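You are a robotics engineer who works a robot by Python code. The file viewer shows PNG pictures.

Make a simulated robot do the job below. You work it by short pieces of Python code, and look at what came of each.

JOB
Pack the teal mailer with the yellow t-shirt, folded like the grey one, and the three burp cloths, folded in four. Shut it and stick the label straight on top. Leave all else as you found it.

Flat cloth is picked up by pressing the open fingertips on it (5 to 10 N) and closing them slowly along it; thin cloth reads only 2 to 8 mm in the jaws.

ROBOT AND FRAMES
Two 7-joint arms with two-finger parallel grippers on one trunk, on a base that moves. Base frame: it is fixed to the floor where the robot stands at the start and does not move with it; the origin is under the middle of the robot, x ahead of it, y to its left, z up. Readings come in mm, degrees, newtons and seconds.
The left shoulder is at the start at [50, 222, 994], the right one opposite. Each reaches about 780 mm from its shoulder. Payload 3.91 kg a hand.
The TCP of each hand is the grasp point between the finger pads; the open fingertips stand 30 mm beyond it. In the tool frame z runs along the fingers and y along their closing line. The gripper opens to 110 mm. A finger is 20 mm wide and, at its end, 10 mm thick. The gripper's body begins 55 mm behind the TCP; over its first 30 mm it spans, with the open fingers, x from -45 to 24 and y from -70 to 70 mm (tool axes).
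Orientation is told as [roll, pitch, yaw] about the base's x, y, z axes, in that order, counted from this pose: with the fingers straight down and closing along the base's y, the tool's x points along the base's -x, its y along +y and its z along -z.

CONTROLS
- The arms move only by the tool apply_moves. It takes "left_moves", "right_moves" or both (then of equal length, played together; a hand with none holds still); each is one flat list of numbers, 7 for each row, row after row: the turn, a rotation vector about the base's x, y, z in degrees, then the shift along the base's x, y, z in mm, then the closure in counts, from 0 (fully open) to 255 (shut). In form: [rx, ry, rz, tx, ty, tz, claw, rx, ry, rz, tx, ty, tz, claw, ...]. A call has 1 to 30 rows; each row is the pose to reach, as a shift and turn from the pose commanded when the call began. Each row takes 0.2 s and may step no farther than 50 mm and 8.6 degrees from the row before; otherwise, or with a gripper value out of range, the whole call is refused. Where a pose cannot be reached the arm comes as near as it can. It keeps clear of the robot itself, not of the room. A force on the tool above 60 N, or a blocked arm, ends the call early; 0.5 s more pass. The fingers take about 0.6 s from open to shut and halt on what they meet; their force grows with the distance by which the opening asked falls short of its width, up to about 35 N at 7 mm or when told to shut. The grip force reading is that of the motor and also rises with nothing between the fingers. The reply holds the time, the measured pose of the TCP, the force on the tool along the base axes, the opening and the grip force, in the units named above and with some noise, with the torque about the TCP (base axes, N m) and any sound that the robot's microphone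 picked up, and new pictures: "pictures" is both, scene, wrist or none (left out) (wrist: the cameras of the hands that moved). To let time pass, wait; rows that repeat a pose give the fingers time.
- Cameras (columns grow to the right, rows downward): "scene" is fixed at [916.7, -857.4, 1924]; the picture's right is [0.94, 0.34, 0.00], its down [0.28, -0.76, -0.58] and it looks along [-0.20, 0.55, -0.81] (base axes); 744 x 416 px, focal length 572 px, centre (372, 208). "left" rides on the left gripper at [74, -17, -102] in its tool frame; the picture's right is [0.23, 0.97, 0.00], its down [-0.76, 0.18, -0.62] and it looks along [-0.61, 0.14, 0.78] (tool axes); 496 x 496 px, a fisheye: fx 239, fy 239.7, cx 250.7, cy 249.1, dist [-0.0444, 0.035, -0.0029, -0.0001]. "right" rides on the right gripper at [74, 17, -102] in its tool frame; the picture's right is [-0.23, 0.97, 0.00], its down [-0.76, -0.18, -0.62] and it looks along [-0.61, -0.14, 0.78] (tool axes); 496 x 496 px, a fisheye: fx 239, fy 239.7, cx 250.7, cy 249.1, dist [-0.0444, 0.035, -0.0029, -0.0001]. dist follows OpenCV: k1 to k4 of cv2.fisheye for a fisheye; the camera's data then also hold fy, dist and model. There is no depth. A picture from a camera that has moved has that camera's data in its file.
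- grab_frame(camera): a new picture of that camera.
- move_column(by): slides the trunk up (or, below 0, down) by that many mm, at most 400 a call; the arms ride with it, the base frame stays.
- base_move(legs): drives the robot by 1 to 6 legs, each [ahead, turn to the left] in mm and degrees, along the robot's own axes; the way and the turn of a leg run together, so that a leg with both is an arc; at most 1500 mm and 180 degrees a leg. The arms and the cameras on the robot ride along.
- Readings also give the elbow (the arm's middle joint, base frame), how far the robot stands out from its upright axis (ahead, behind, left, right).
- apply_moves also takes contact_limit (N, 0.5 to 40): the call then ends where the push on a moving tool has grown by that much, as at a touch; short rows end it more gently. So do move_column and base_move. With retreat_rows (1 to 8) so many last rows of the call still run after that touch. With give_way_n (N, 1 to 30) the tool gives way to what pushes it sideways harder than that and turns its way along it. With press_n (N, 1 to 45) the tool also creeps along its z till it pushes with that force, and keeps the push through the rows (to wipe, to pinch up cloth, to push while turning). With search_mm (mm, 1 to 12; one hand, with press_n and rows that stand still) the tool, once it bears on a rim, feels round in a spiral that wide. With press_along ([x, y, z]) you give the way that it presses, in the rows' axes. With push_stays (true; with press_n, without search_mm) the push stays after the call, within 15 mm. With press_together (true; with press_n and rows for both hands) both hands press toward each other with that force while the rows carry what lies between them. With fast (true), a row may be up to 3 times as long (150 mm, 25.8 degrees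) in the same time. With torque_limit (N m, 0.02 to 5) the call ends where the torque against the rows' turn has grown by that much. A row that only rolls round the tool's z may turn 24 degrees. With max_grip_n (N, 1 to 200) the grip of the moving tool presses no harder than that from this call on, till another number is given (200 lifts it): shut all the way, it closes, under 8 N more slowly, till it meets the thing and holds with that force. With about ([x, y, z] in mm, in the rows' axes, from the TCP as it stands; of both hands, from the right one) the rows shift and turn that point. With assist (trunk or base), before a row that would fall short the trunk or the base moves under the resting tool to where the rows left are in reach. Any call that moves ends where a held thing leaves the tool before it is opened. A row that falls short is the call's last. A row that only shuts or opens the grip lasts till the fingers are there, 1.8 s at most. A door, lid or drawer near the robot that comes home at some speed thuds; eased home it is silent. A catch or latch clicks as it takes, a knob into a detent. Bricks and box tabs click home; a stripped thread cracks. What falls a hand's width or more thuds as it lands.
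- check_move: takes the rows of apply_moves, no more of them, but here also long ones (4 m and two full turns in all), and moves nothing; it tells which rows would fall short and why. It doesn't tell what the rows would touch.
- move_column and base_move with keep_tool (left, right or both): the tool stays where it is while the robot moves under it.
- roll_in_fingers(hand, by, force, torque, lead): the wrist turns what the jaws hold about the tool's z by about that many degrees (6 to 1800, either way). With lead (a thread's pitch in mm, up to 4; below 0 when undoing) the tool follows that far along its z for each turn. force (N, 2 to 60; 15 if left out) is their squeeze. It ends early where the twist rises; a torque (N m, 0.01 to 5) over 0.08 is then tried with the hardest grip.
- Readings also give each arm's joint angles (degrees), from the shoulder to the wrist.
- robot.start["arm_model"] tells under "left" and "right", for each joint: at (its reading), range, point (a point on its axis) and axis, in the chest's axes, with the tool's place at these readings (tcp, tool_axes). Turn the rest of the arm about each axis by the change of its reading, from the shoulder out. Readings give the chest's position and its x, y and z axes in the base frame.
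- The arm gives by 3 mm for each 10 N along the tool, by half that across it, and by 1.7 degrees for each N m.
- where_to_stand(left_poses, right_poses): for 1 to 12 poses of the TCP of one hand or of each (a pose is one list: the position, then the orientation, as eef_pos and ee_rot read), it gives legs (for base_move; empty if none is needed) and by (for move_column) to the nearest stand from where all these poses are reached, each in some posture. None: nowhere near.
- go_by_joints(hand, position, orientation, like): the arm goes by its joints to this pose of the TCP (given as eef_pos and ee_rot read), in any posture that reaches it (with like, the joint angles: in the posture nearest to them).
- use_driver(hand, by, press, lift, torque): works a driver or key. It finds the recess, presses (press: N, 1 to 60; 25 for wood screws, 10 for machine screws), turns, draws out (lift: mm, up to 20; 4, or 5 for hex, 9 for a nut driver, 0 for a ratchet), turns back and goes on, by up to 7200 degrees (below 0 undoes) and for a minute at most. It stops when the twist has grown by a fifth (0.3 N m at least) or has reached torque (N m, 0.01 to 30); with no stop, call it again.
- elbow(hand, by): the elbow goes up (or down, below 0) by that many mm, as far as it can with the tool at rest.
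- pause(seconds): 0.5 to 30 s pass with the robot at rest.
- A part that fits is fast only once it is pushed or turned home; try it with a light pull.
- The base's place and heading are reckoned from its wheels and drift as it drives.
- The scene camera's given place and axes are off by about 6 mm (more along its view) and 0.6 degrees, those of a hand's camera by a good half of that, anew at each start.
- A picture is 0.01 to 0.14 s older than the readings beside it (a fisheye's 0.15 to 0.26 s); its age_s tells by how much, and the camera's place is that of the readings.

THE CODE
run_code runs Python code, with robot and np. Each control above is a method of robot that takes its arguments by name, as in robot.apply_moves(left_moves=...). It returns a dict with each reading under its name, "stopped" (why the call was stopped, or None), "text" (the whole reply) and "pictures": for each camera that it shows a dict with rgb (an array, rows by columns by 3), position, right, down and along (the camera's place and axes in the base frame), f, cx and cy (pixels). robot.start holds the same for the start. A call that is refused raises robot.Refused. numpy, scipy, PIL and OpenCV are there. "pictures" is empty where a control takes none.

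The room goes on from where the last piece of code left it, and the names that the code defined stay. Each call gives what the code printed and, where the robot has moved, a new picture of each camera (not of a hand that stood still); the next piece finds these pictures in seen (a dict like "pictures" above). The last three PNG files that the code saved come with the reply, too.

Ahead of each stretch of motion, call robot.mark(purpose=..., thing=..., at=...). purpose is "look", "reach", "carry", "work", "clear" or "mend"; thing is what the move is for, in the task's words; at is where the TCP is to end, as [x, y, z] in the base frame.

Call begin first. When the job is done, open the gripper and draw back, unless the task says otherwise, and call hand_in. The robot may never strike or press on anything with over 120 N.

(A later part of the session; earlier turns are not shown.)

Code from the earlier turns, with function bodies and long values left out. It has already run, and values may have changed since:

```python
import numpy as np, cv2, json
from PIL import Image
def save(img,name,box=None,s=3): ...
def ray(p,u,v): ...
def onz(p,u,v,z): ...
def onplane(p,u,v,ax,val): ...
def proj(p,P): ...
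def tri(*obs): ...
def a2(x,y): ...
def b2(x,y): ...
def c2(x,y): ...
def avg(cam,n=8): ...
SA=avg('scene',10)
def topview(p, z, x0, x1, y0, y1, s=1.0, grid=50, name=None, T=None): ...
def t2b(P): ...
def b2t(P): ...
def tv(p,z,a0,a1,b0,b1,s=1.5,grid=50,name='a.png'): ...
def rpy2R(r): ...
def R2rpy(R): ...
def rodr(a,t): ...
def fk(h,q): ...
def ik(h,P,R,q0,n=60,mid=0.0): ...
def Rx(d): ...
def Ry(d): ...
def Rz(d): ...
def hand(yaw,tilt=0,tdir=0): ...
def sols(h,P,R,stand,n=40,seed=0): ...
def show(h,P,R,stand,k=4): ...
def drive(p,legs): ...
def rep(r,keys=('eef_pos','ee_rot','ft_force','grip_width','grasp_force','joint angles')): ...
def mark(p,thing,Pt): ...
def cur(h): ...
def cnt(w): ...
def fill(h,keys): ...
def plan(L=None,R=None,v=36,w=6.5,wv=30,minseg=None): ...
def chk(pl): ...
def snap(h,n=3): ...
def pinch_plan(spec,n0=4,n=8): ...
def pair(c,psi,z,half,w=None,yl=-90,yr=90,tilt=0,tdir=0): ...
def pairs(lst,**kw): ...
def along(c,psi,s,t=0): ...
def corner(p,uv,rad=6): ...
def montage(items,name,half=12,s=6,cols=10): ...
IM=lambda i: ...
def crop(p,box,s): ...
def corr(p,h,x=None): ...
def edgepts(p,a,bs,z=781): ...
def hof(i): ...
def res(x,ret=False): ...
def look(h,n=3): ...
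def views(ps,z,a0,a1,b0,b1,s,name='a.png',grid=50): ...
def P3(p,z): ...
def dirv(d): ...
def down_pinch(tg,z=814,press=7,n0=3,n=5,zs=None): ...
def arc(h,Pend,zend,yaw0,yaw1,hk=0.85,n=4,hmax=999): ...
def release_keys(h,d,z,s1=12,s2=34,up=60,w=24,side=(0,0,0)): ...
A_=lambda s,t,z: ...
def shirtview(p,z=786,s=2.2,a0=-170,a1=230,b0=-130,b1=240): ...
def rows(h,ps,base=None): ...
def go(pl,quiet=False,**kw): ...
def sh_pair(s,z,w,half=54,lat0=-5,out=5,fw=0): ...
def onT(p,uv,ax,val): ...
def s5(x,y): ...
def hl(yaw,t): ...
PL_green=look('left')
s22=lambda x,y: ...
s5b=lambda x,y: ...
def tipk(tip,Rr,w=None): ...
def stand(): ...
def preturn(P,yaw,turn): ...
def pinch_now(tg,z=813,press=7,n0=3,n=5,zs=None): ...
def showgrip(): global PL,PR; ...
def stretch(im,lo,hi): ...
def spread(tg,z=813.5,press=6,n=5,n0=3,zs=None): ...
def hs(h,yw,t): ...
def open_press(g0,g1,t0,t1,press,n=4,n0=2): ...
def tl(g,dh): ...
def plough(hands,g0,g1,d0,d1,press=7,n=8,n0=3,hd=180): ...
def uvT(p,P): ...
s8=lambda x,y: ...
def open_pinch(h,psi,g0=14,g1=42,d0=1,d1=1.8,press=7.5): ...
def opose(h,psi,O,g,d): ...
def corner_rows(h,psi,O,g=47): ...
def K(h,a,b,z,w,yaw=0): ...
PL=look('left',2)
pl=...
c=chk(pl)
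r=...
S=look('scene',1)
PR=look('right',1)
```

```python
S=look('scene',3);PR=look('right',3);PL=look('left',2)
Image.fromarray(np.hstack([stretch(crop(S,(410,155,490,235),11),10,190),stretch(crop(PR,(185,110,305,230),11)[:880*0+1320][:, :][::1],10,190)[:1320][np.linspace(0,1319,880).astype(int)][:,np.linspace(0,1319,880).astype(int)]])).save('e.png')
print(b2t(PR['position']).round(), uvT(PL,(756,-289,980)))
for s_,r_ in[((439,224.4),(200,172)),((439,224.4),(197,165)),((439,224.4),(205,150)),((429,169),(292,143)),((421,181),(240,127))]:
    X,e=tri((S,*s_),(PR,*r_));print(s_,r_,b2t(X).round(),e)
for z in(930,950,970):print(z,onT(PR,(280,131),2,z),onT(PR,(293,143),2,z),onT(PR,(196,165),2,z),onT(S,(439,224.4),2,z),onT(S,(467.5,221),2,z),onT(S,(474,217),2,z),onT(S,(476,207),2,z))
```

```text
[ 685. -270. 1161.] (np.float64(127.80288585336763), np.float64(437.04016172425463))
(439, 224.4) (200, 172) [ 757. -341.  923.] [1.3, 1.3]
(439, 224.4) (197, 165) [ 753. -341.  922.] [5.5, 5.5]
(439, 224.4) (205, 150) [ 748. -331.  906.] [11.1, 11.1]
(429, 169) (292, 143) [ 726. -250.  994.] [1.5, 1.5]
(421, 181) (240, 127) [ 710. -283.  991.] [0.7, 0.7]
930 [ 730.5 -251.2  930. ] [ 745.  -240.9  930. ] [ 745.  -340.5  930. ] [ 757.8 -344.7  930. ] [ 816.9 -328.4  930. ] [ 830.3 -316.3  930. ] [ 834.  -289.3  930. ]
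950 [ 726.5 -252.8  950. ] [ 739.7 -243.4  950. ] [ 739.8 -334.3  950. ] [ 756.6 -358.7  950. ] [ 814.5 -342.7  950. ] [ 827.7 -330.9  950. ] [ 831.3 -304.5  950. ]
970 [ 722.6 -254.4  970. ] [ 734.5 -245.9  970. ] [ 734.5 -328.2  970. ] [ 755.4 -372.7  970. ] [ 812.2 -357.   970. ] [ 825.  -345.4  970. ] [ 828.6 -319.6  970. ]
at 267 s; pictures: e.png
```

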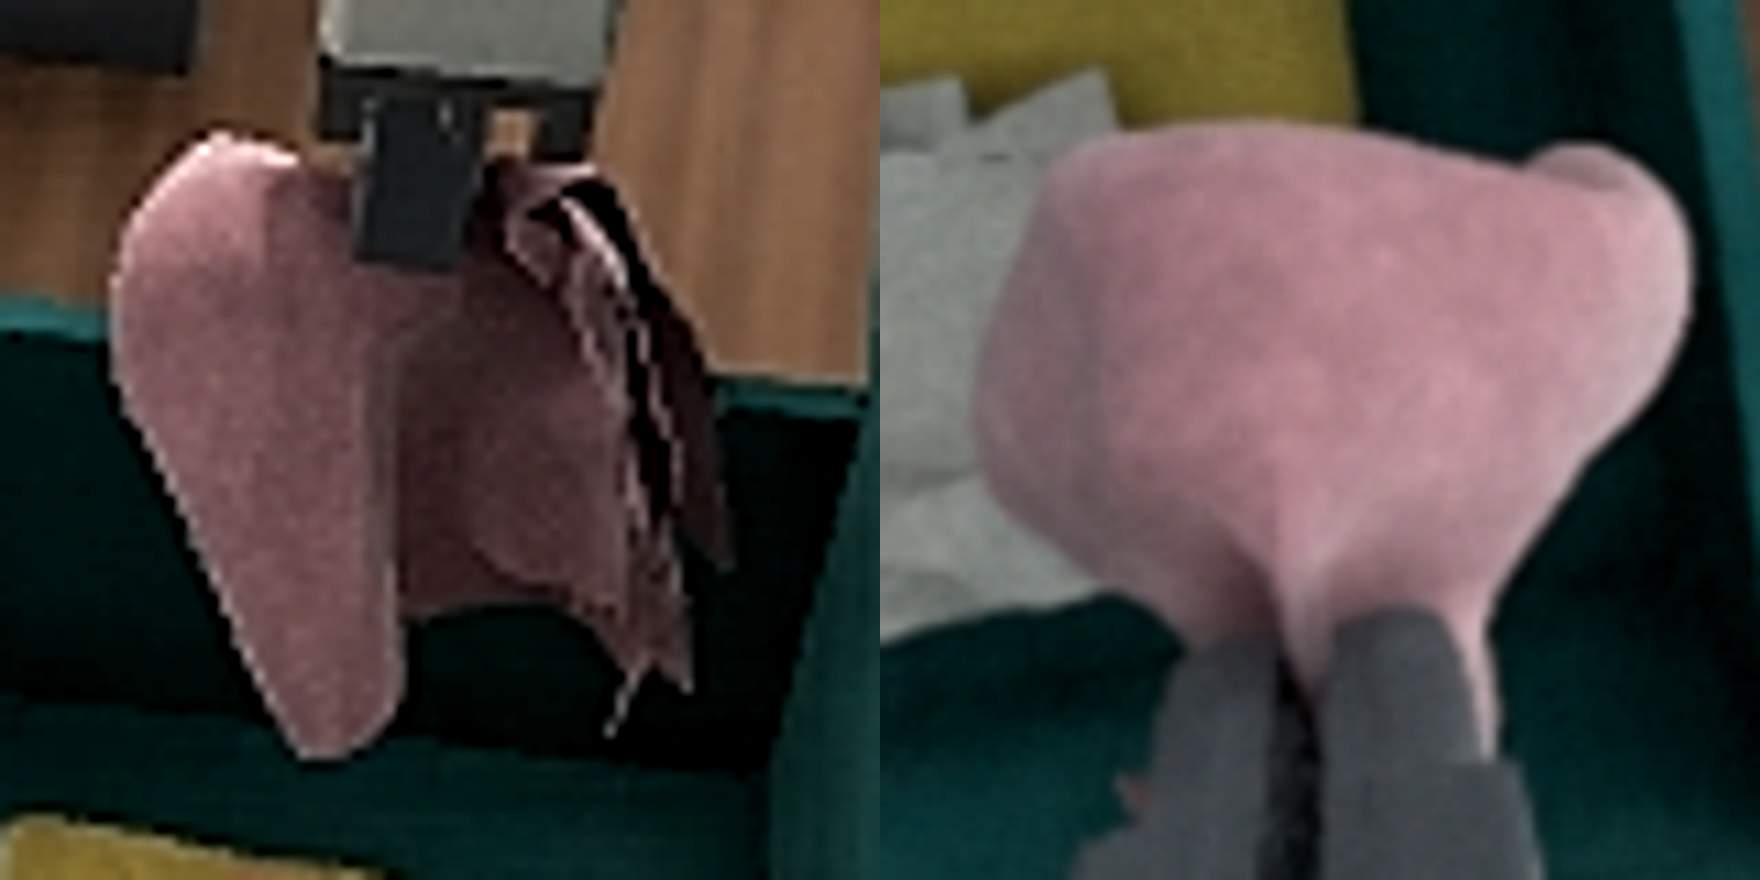

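```python
H=hand(0)
pl=plan(R=[tipk((744,-360,1000),H,0),tipk((736,-412,955),H,0),tipk((738,-408,924),H,0),tipk((750,-381,893),H,0),tipk((761,-346,860),H,0),tipk((764,-318,835),H,0)],v=26)
c=chk(pl)
if c.get('every row is in reach') is not None:
    mark('carry','pink burp cloth',(764,-318,865))
    r=go(pl)
S=look('scene',2);PR=look('right',2)
save(S['rgb'],'c.png',box=(370,170,500,340),s=6)
Image.fromarray(crop(PR,(90,60,370,290),5)).save('d.png')
```

```text
check 13 rows: every row is in reach
t 269.9 stopped None base [368.7, 355.3, -1.5] chest [370.7, 354.4, 1126.6]
   left T [962.  450.2 911.7] F [-0.7  3.   0.5] w 50.1 g 0.1 q [ 82.  58. -83.  96.  86. -90. -39.] el [ 767.  662. 1103.]
   right T [ 764.2 -317.1  865.3] F [-1.4 -0.6  0. ] w 2.8 g 34.5 q [ 75.  69. -83.  74.  87. -82.  -9.] el [ 486. -254. 1097.]
   > right joints allow a turn about the tool's z of: [180.0, -160.0] | stops so far: 1
at 270 s; pictures: scene, right, c.png, d.png
```

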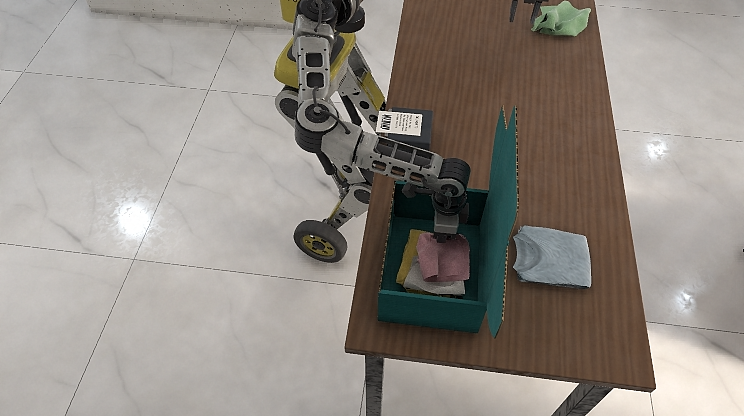

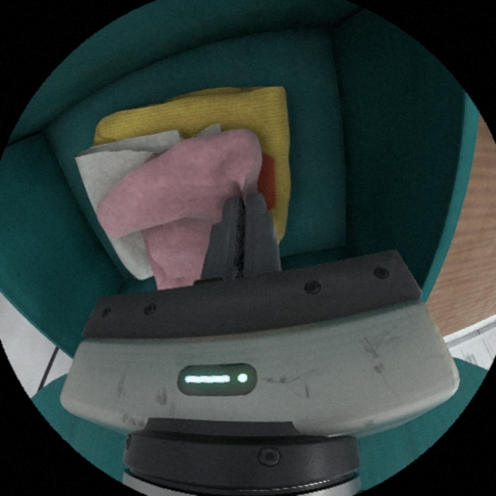

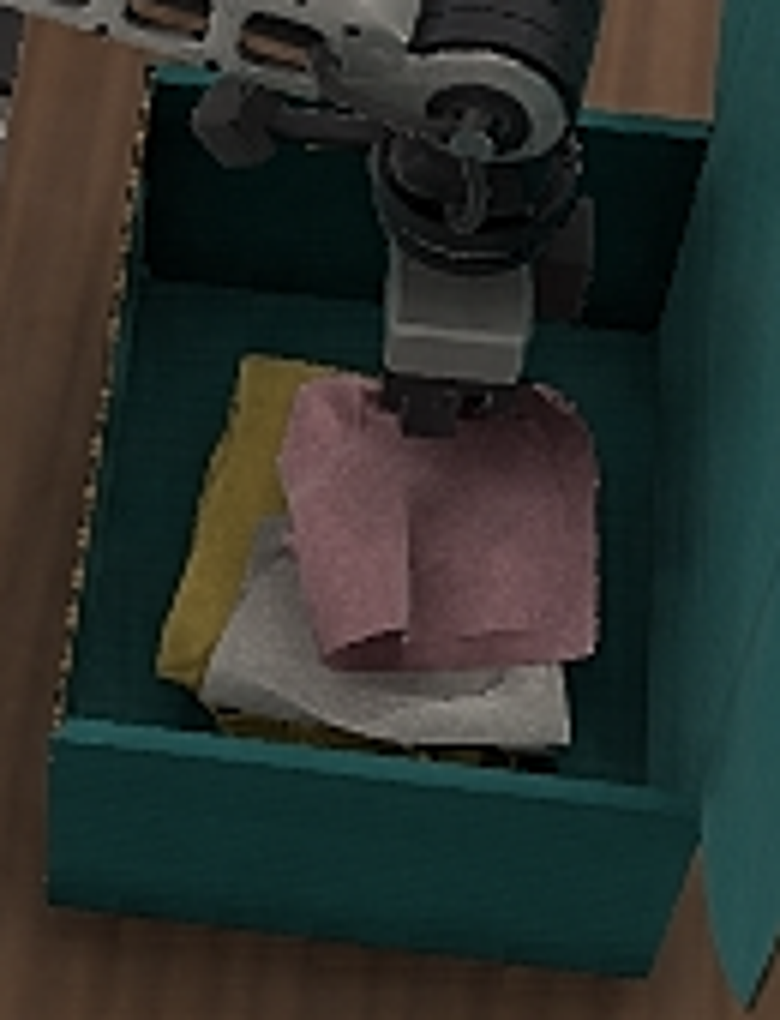

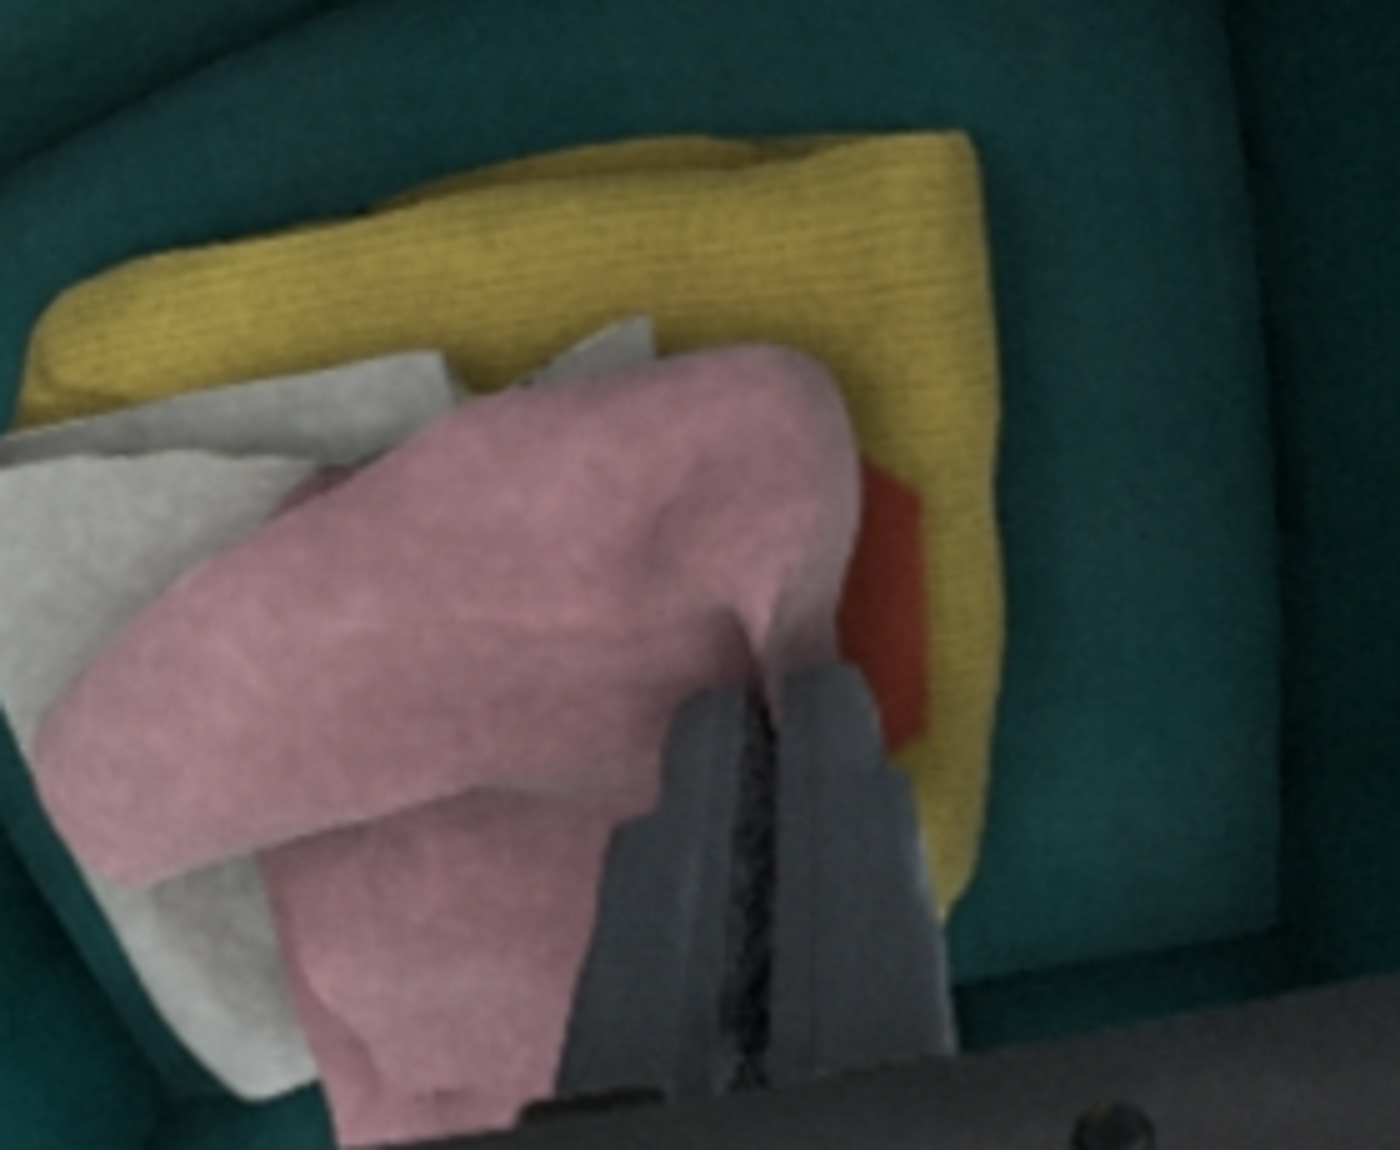

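```python
def sc(x,y):return (370+x/6,170+y/6)
def rc(x,y):return (90+x/5,60+y/5)
for s_,r_ in[(sc(288,542),rc(320,475)),(sc(408,632),rc(135,885)),(sc(335,650),rc(40,750)),(sc(320,378),rc(800,360))]:
    X,e=tri((S,*s_),(PR,*r_));print(b2t(X).round(),e)
views([S,PR],825,660,870,-480,-250,3.5,'c.png',20)
Image.fromarray(stretch(crop(S,(405,225,480,295),14),20,170)).save('d.png')
```

```text
[ 720. -371.  819.] [3.1, 3.1]
[ 765. -417.  840.] [3.8, 3.8]
[ 740. -424.  836.] [3.3, 3.3]
[ 724. -303.  828.] [5.6, 5.6]
at 270 s; pictures: c.png, d.png
```

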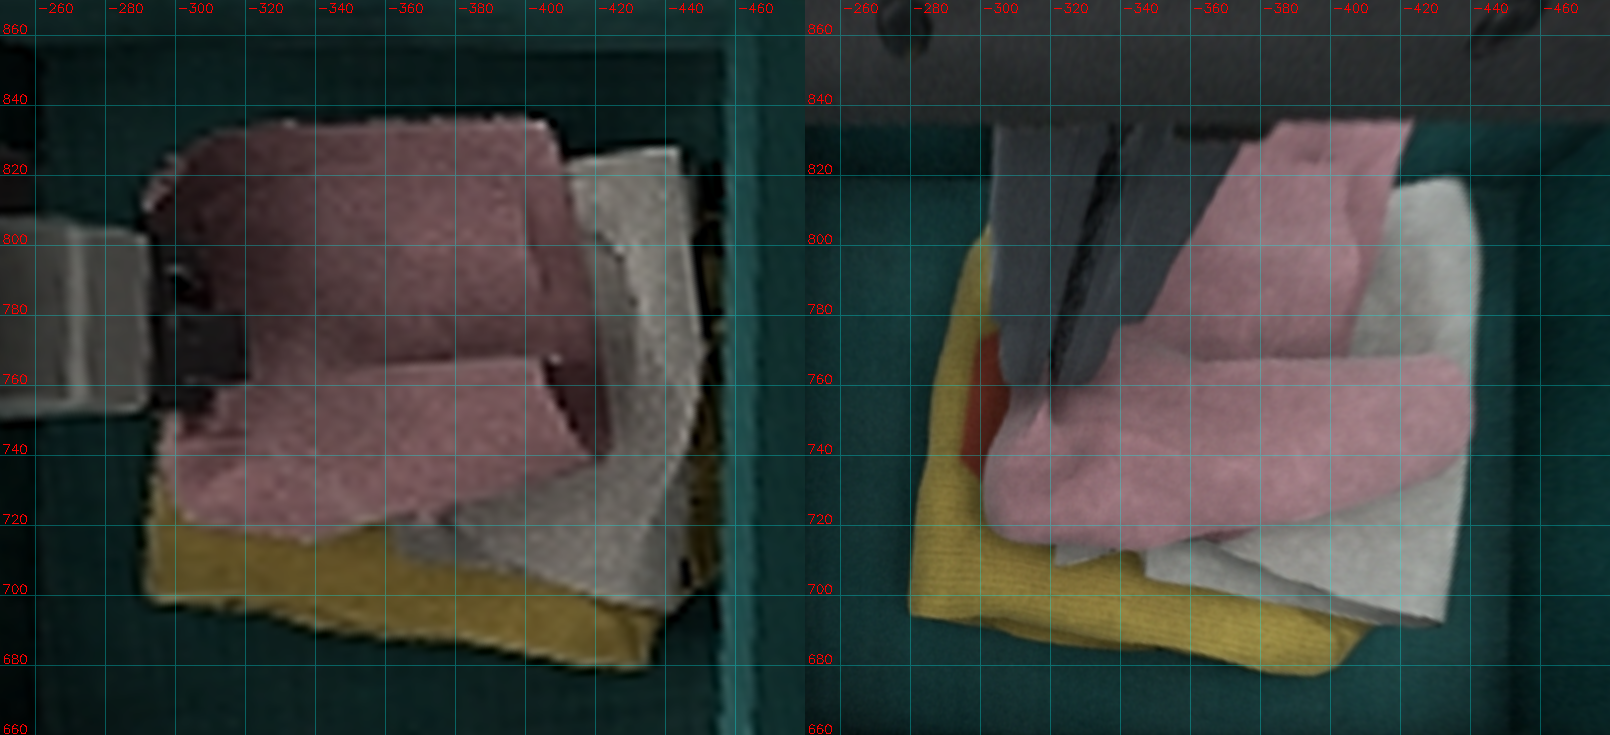

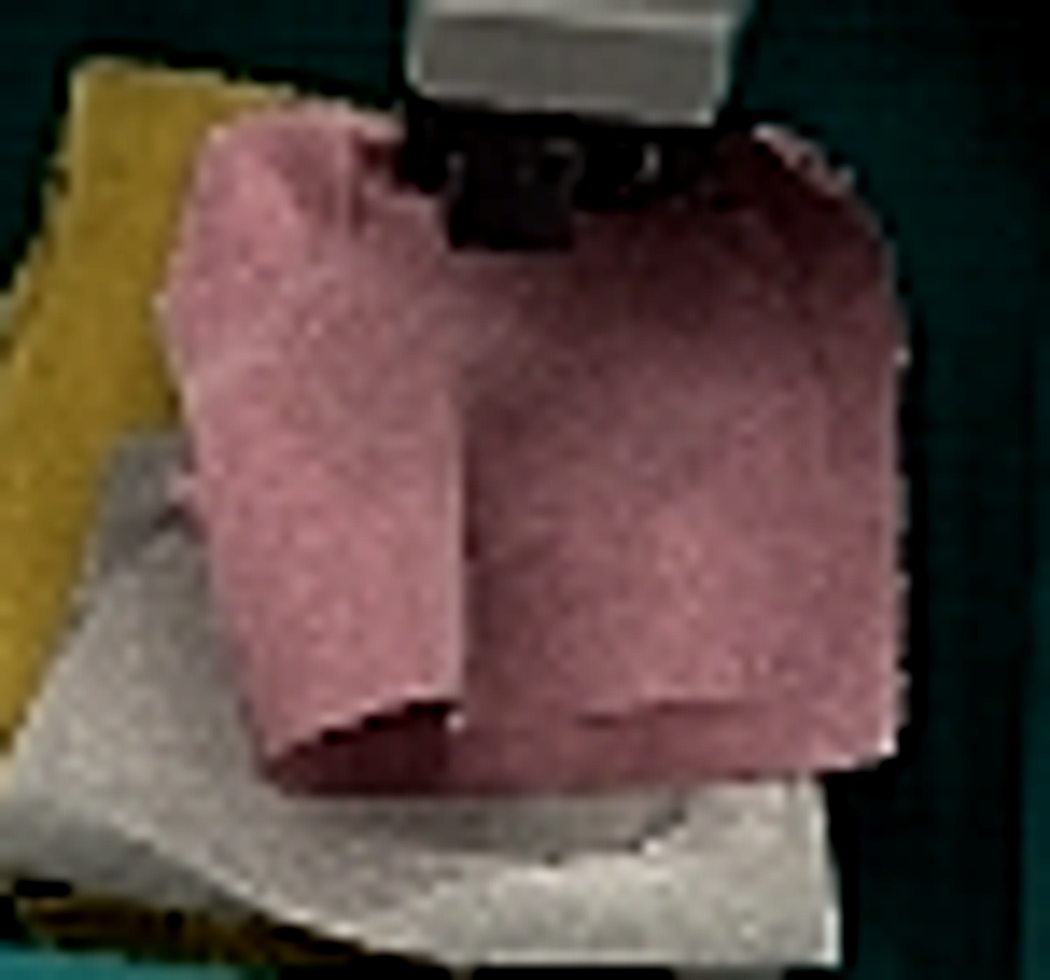

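```python
mark('clear','pink burp cloth',(790,-380,900))
pl=plan(R=[tipk((764,-306,832),H,0),tipk((764,-297,832),H,12),tipk((764,-284,834),H,24),tipk((766,-284,862),H,24),tipk((780,-335,882),H,18),tipk((790,-385,872),H,14)],v=22,wv=14,minseg=[1,1,1,1,1,1])
r=go(pl)
S=look('scene',2);PR=look('right',2)
views([S,PR],825,660,870,-480,-250,3.5,'c.png',20)
Image.fromarray(stretch(crop(S,(400,215,485,300),12),20,170)).save('d.png')
```

```text
t 272.7 stopped None base [368.7, 355.3, -1.5] chest [370.7, 354.4, 1125.9]
   left T [962.  450.3 911.7] F [-0.6  3.   0.5] w 50.1 g 0.0 q [ 82.  58. -83.  96.  86. -90. -39.] el [ 767.  662. 1103.]
   right T [ 790.5 -385.   901.9] F [-0.7 -0.   0.1] w 12.9 g 0.1 q [ 82.  58. -82.  46.  86. -88. -27.] el [ 541. -238. 1104.]
   > right joints allow a turn about the tool's z of: [200.0, -140.0] | stops so far: 1
at 273 s; pictures: scene, right, c.png, d.png
```

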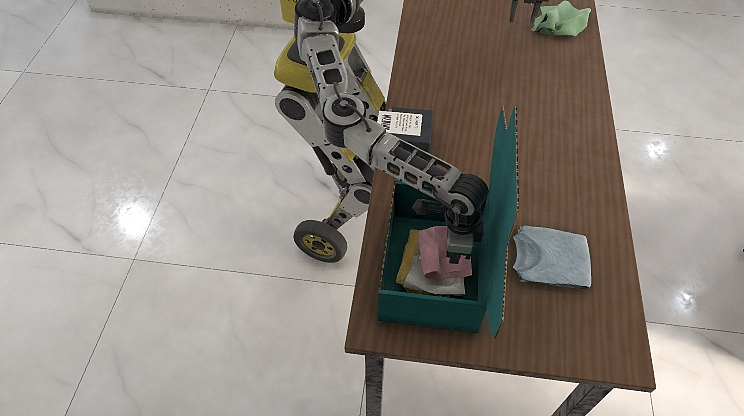

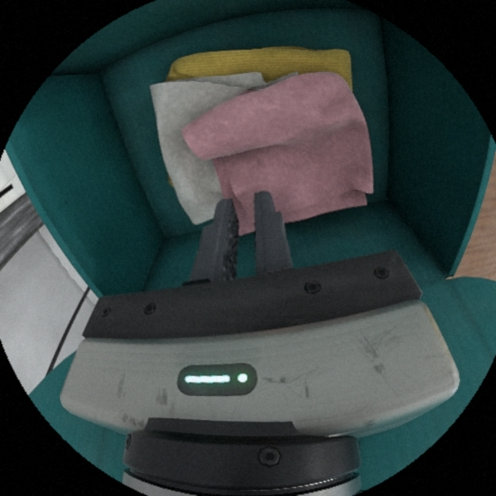

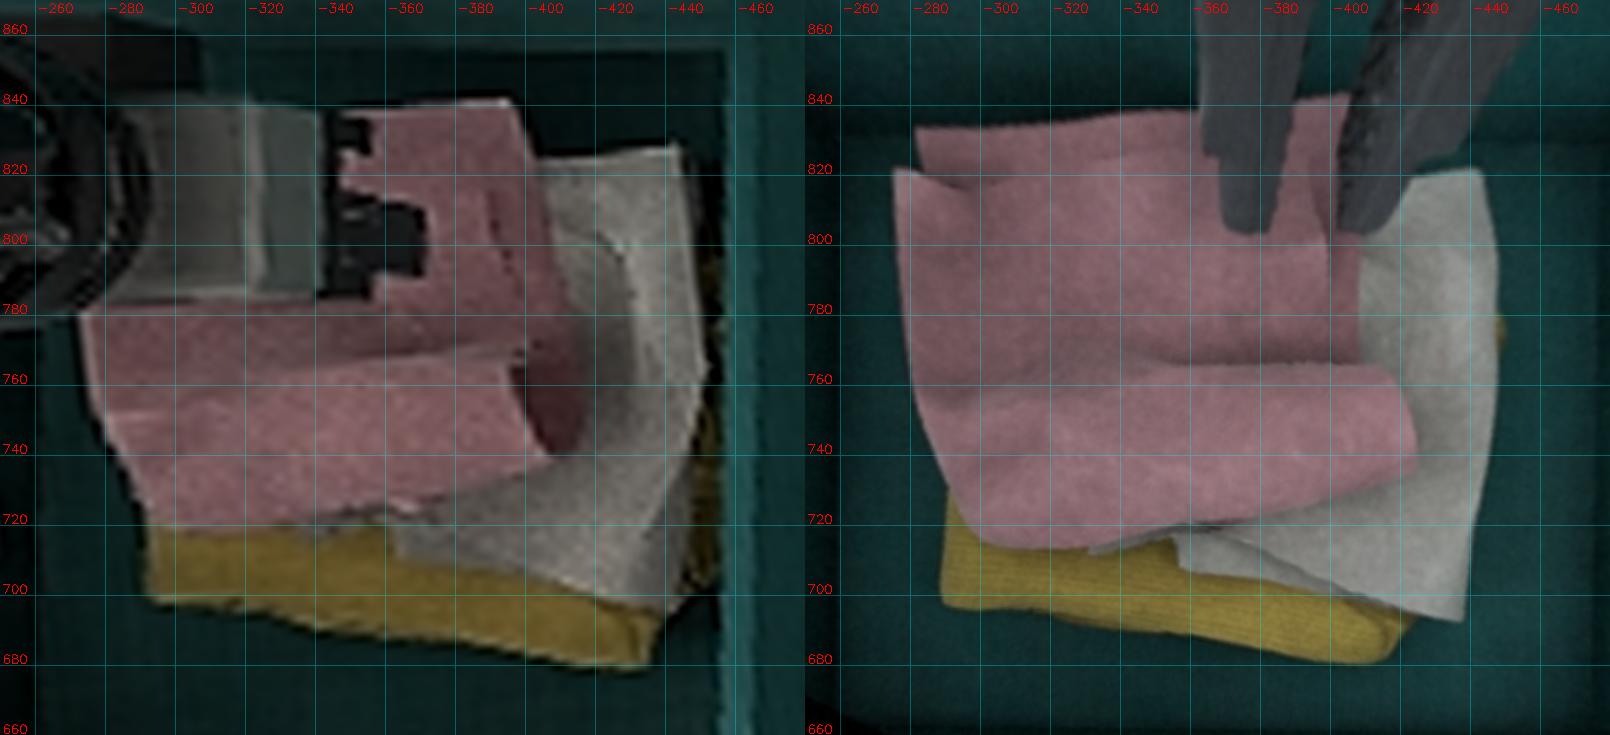

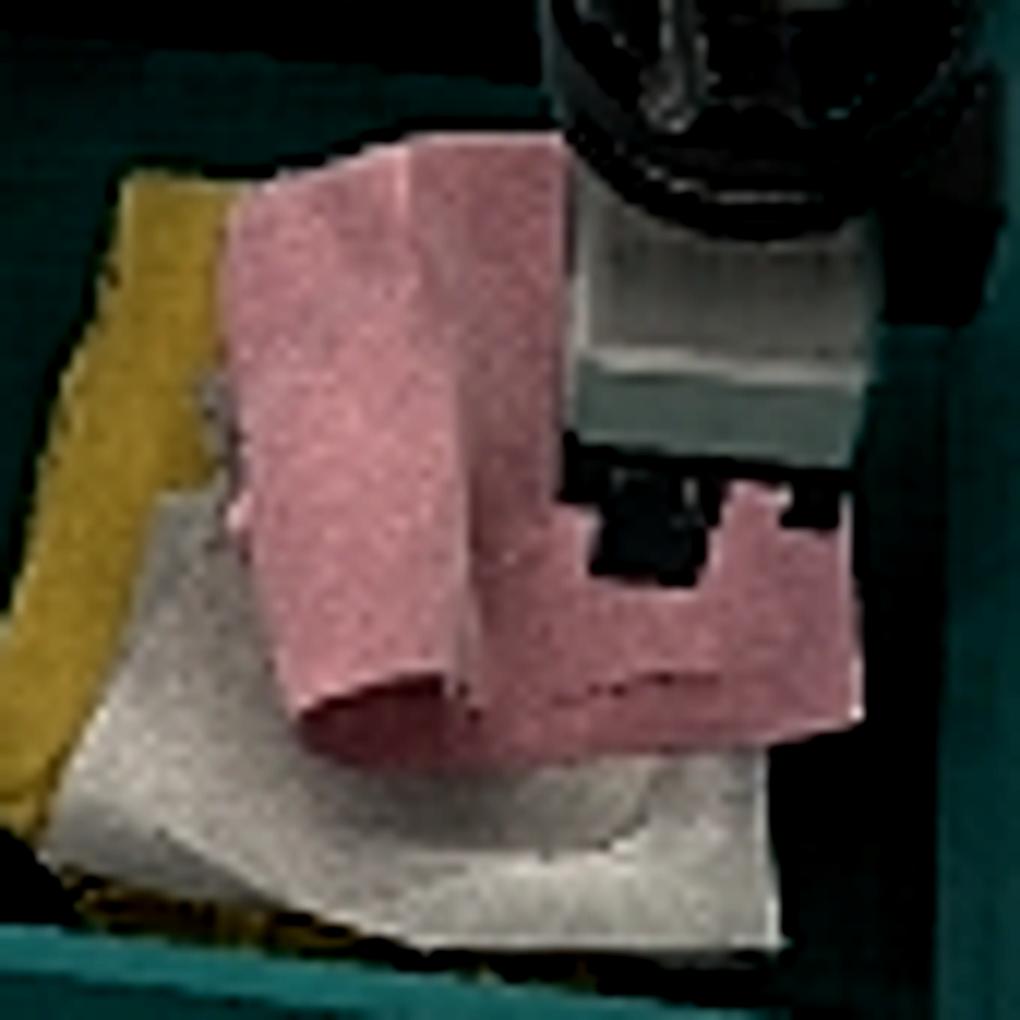

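```python
PL=look('left',3)
views([SA if 'right' in SA else S,S,PL,PL_green],785,980,1240,480,760,1.7,'a.png')
save(S['rgb'],'b.png',box=(520,0,600,50),s=14)
Image.fromarray(np.hstack([crop(PL,(310,10,496,170),5)])).save('c.png')
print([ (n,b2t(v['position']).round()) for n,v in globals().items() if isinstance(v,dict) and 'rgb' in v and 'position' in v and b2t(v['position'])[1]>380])
```

```text
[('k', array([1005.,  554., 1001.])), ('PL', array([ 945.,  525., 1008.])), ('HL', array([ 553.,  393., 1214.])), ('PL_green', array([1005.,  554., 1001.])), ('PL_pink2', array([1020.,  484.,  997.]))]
at 273 s; pictures: a.png, b.png, c.png
```

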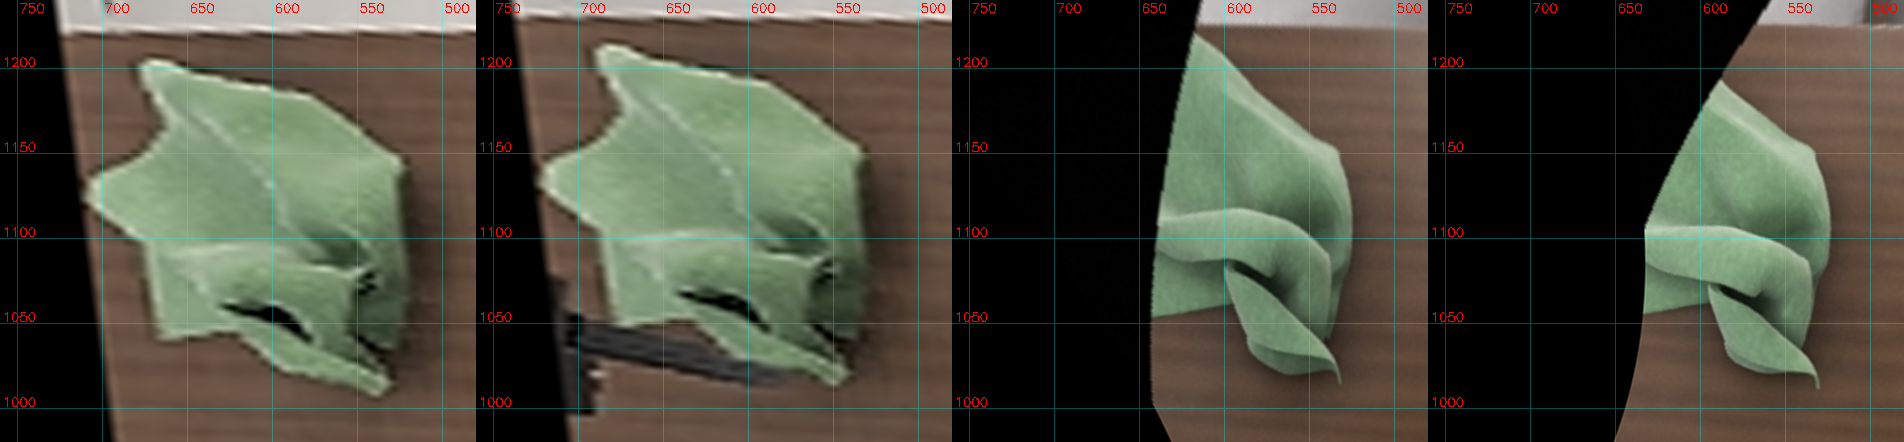

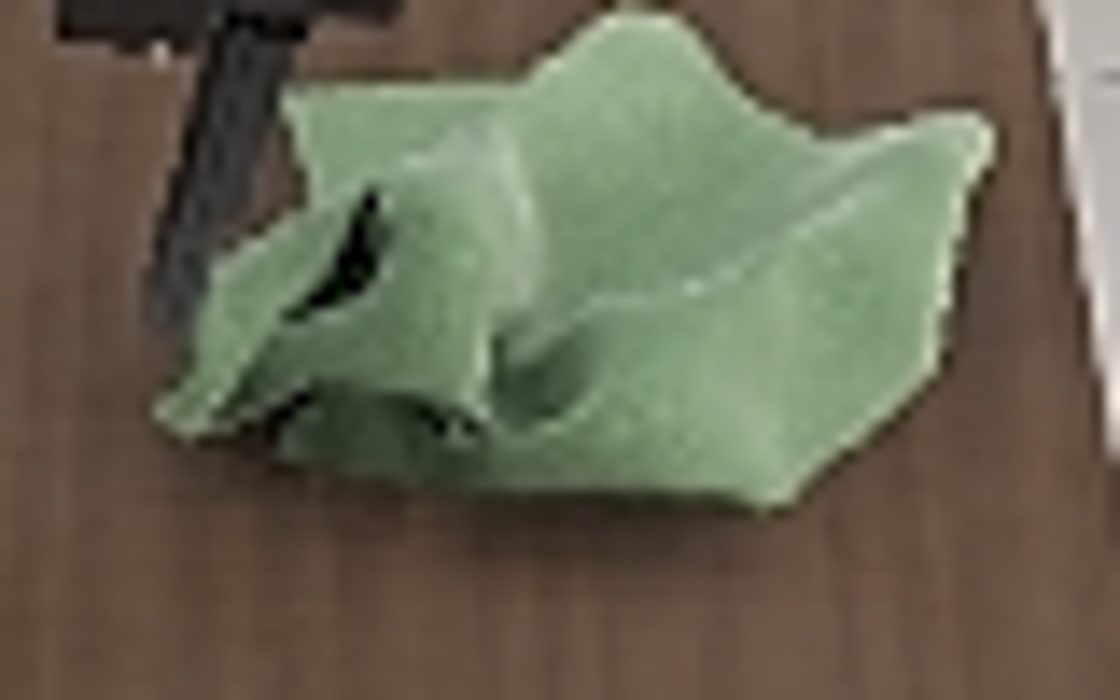

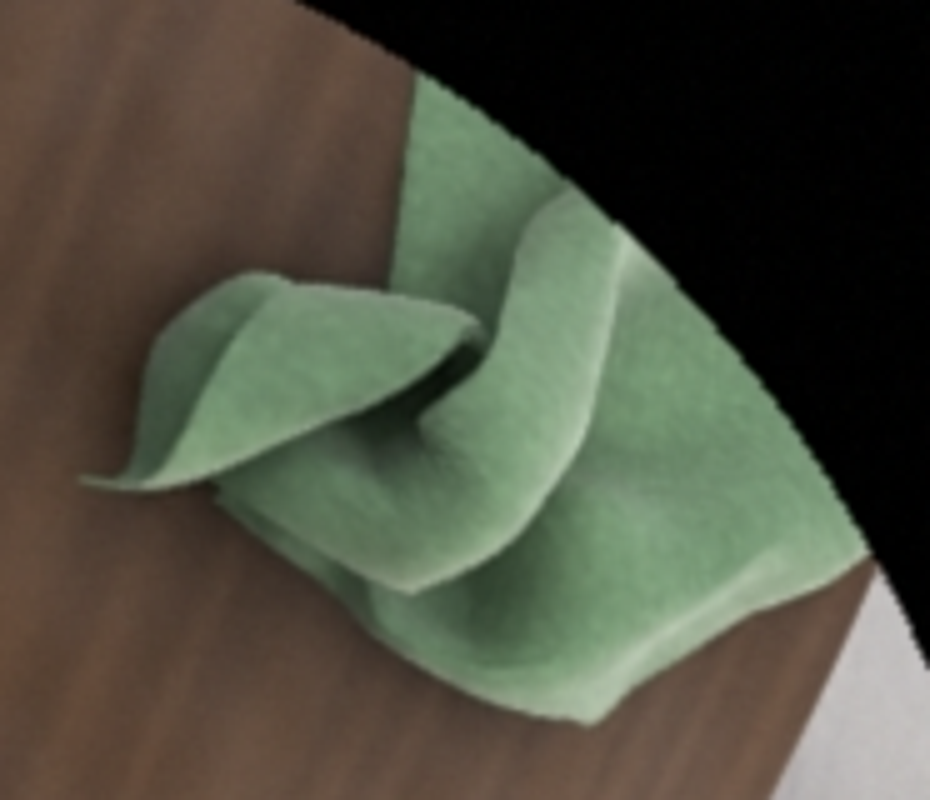

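```python
pl=plan(L=[((968,470,915),hand(-89),50),((980,505,922),hand(-87),50),((992,545,926),hand(-84),50),((1004,585,926),hand(-81),50),((1012,610,922),hand(-78),50)],
        R=[((778,-350,958),hand(0),20),((765,-220,985),hand(2),30),((772,-100,983),hand(12),38),((805,20,958),hand(42),44),((825,95,930),hand(72),46)],v=42,w=7.5)
c=chk(pl)
if c.get('every row is in reach') is not None:
    mark('reach','green burp cloth',(1012,610,922))
    r=go(pl)
S=look('scene',3);PL=look('left',3)
views([S,PL],785,980,1240,480,760,3,'a.png',20)
Image.fromarray(crop(PL,(220,110,450,320),6)).save('b.png')
Image.fromarray(stretch(crop(S,(400,215,485,300),10),20,170)).save('c.png')
```

```text
check 17 rows: every row is in reach
t 276.6 stopped None base [368.7, 355.3, -1.5] chest [370.8, 354.4, 1127.9]
   left T [1011.8  610.1  921.7] F [-0.3  1.3 -0.2] w 50.1 g 0.0 q [ 82.  67. -82.  74.  86. -90. -57.] el [ 736.  695. 1112.]
   right T [824.6  95.4 929.4] F [-2.8 -1.6  0.5] w 45.9 g 0.0 q [ 86.  28. -87. 103.  87. -92. -11.] el [ 667. -145. 1111.]
   > left joints allow a turn about the tool's z of: [110.0, -230.0] | right joints allow a turn about the tool's z of: [180.0, -160.0] | stops so far: 1
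at 277 s; pictures: scene, right, left, a.png, b.png, c.png
```

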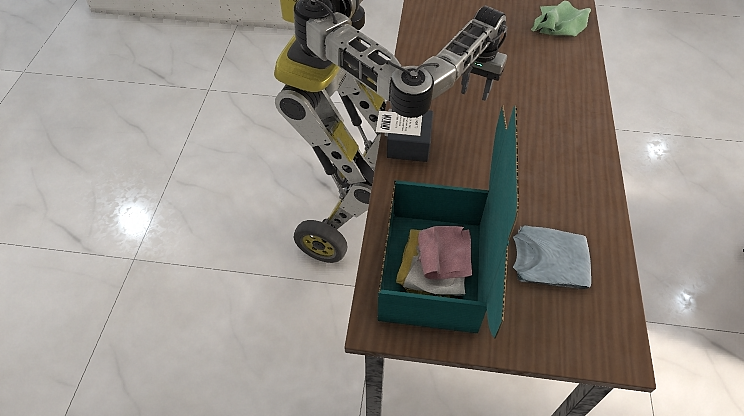

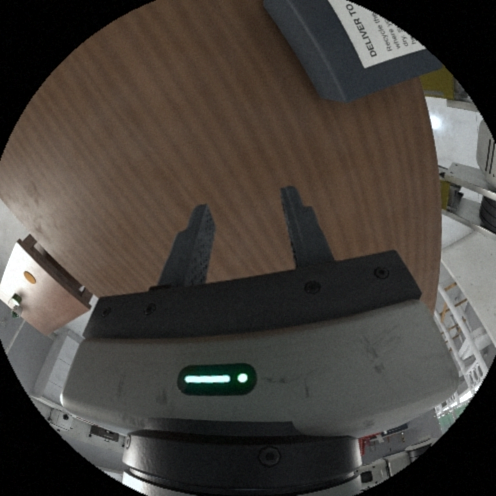

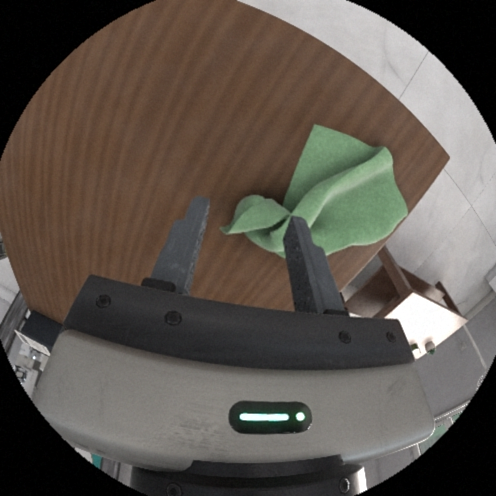

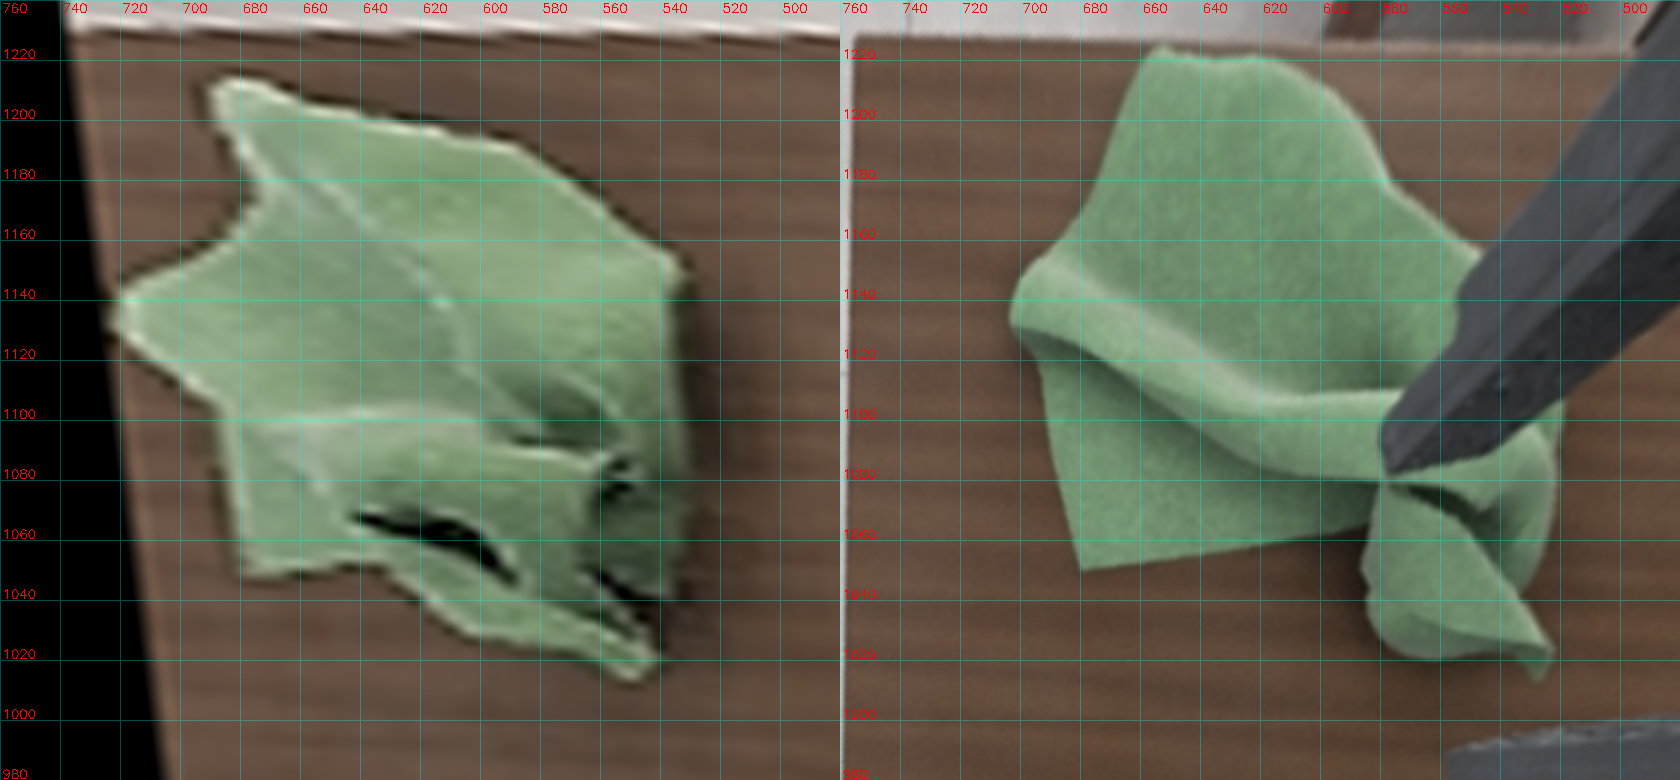

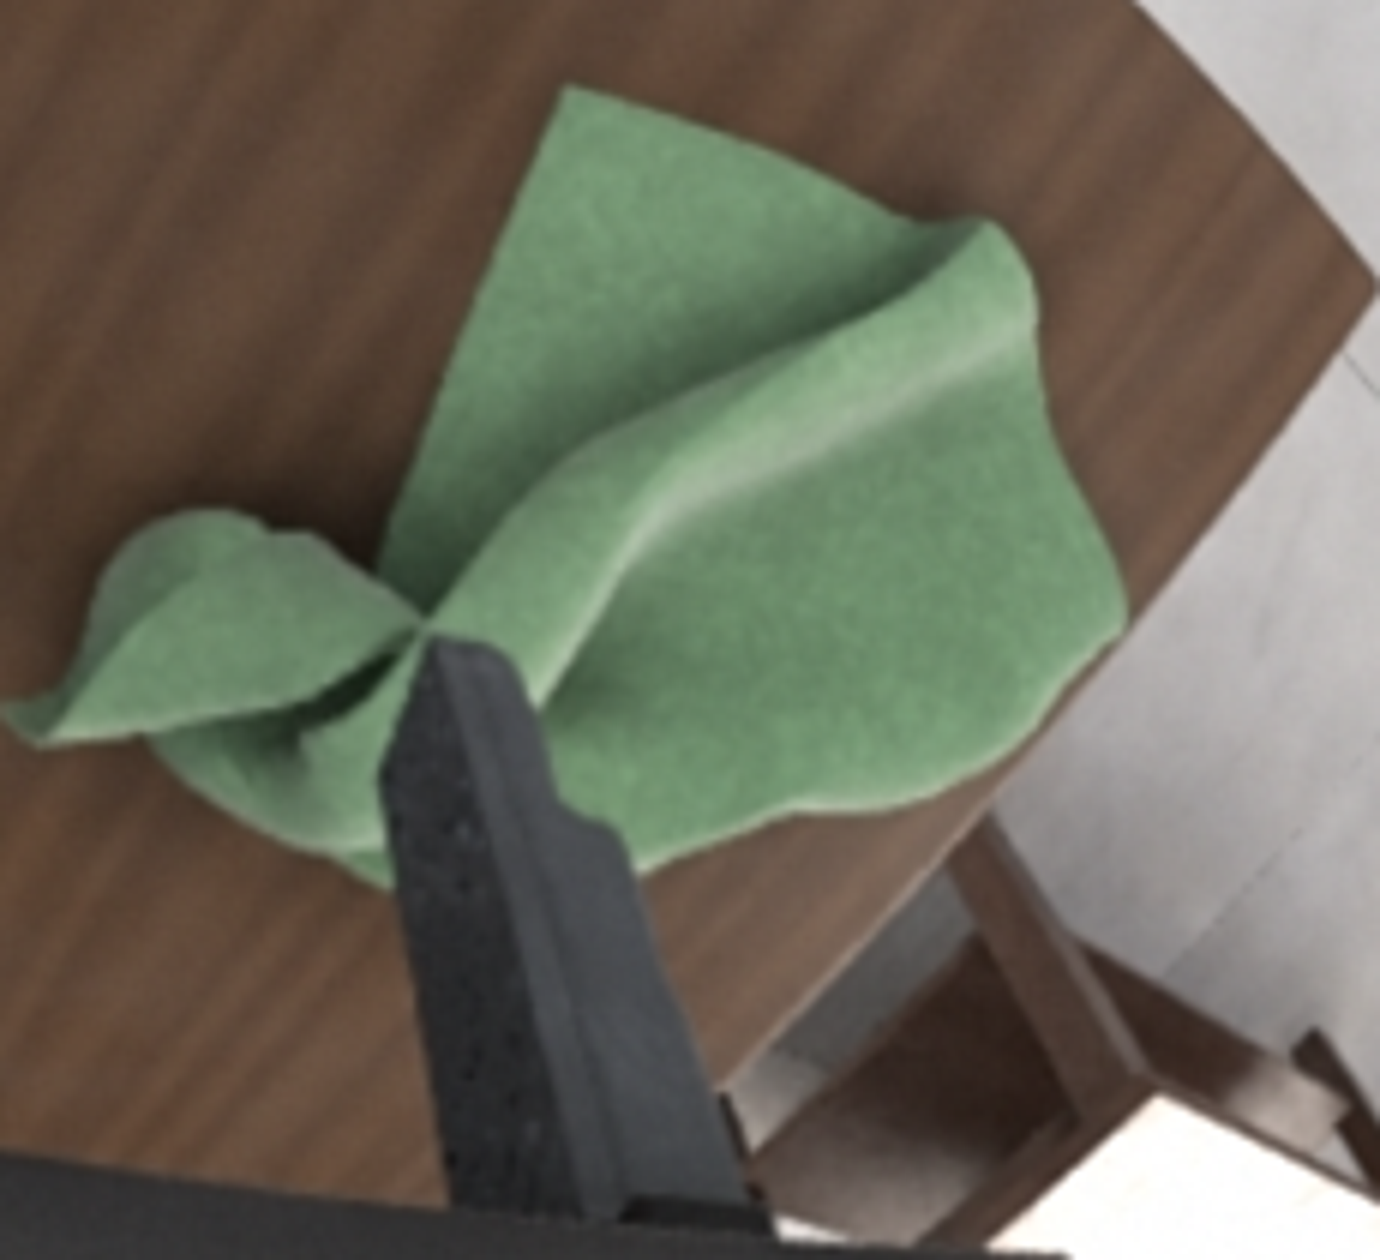

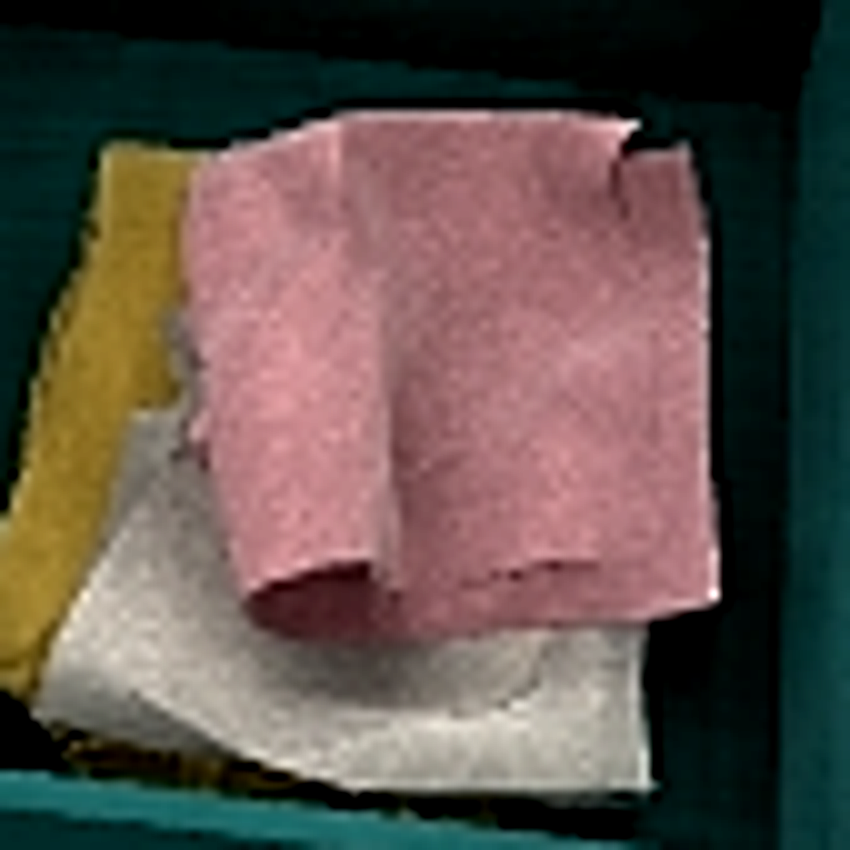

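```python
PLg2=look('left',6);Sg=look('scene',6)
u=uvT(PL_green,(1040,565,805));print(u)
x,y=int(u[0]),int(u[1])
A=stretch(crop(PL_green,(x-45,y-45,x+55,y+55),9),50,190);B=stretch(crop(PLg2,(212,175,312,275),9),50,190)
Image.fromarray(np.hstack([A,B])).save('a.png');print(x-45,y-45)
Image.fromarray(stretch(crop(Sg,(525,0,595,42),20),30,220)).save('b.png')
```

```text
(np.float64(290.2229535616053), np.float64(70.62360673675539))
245 25
at 277 s; pictures: a.png, b.png
```

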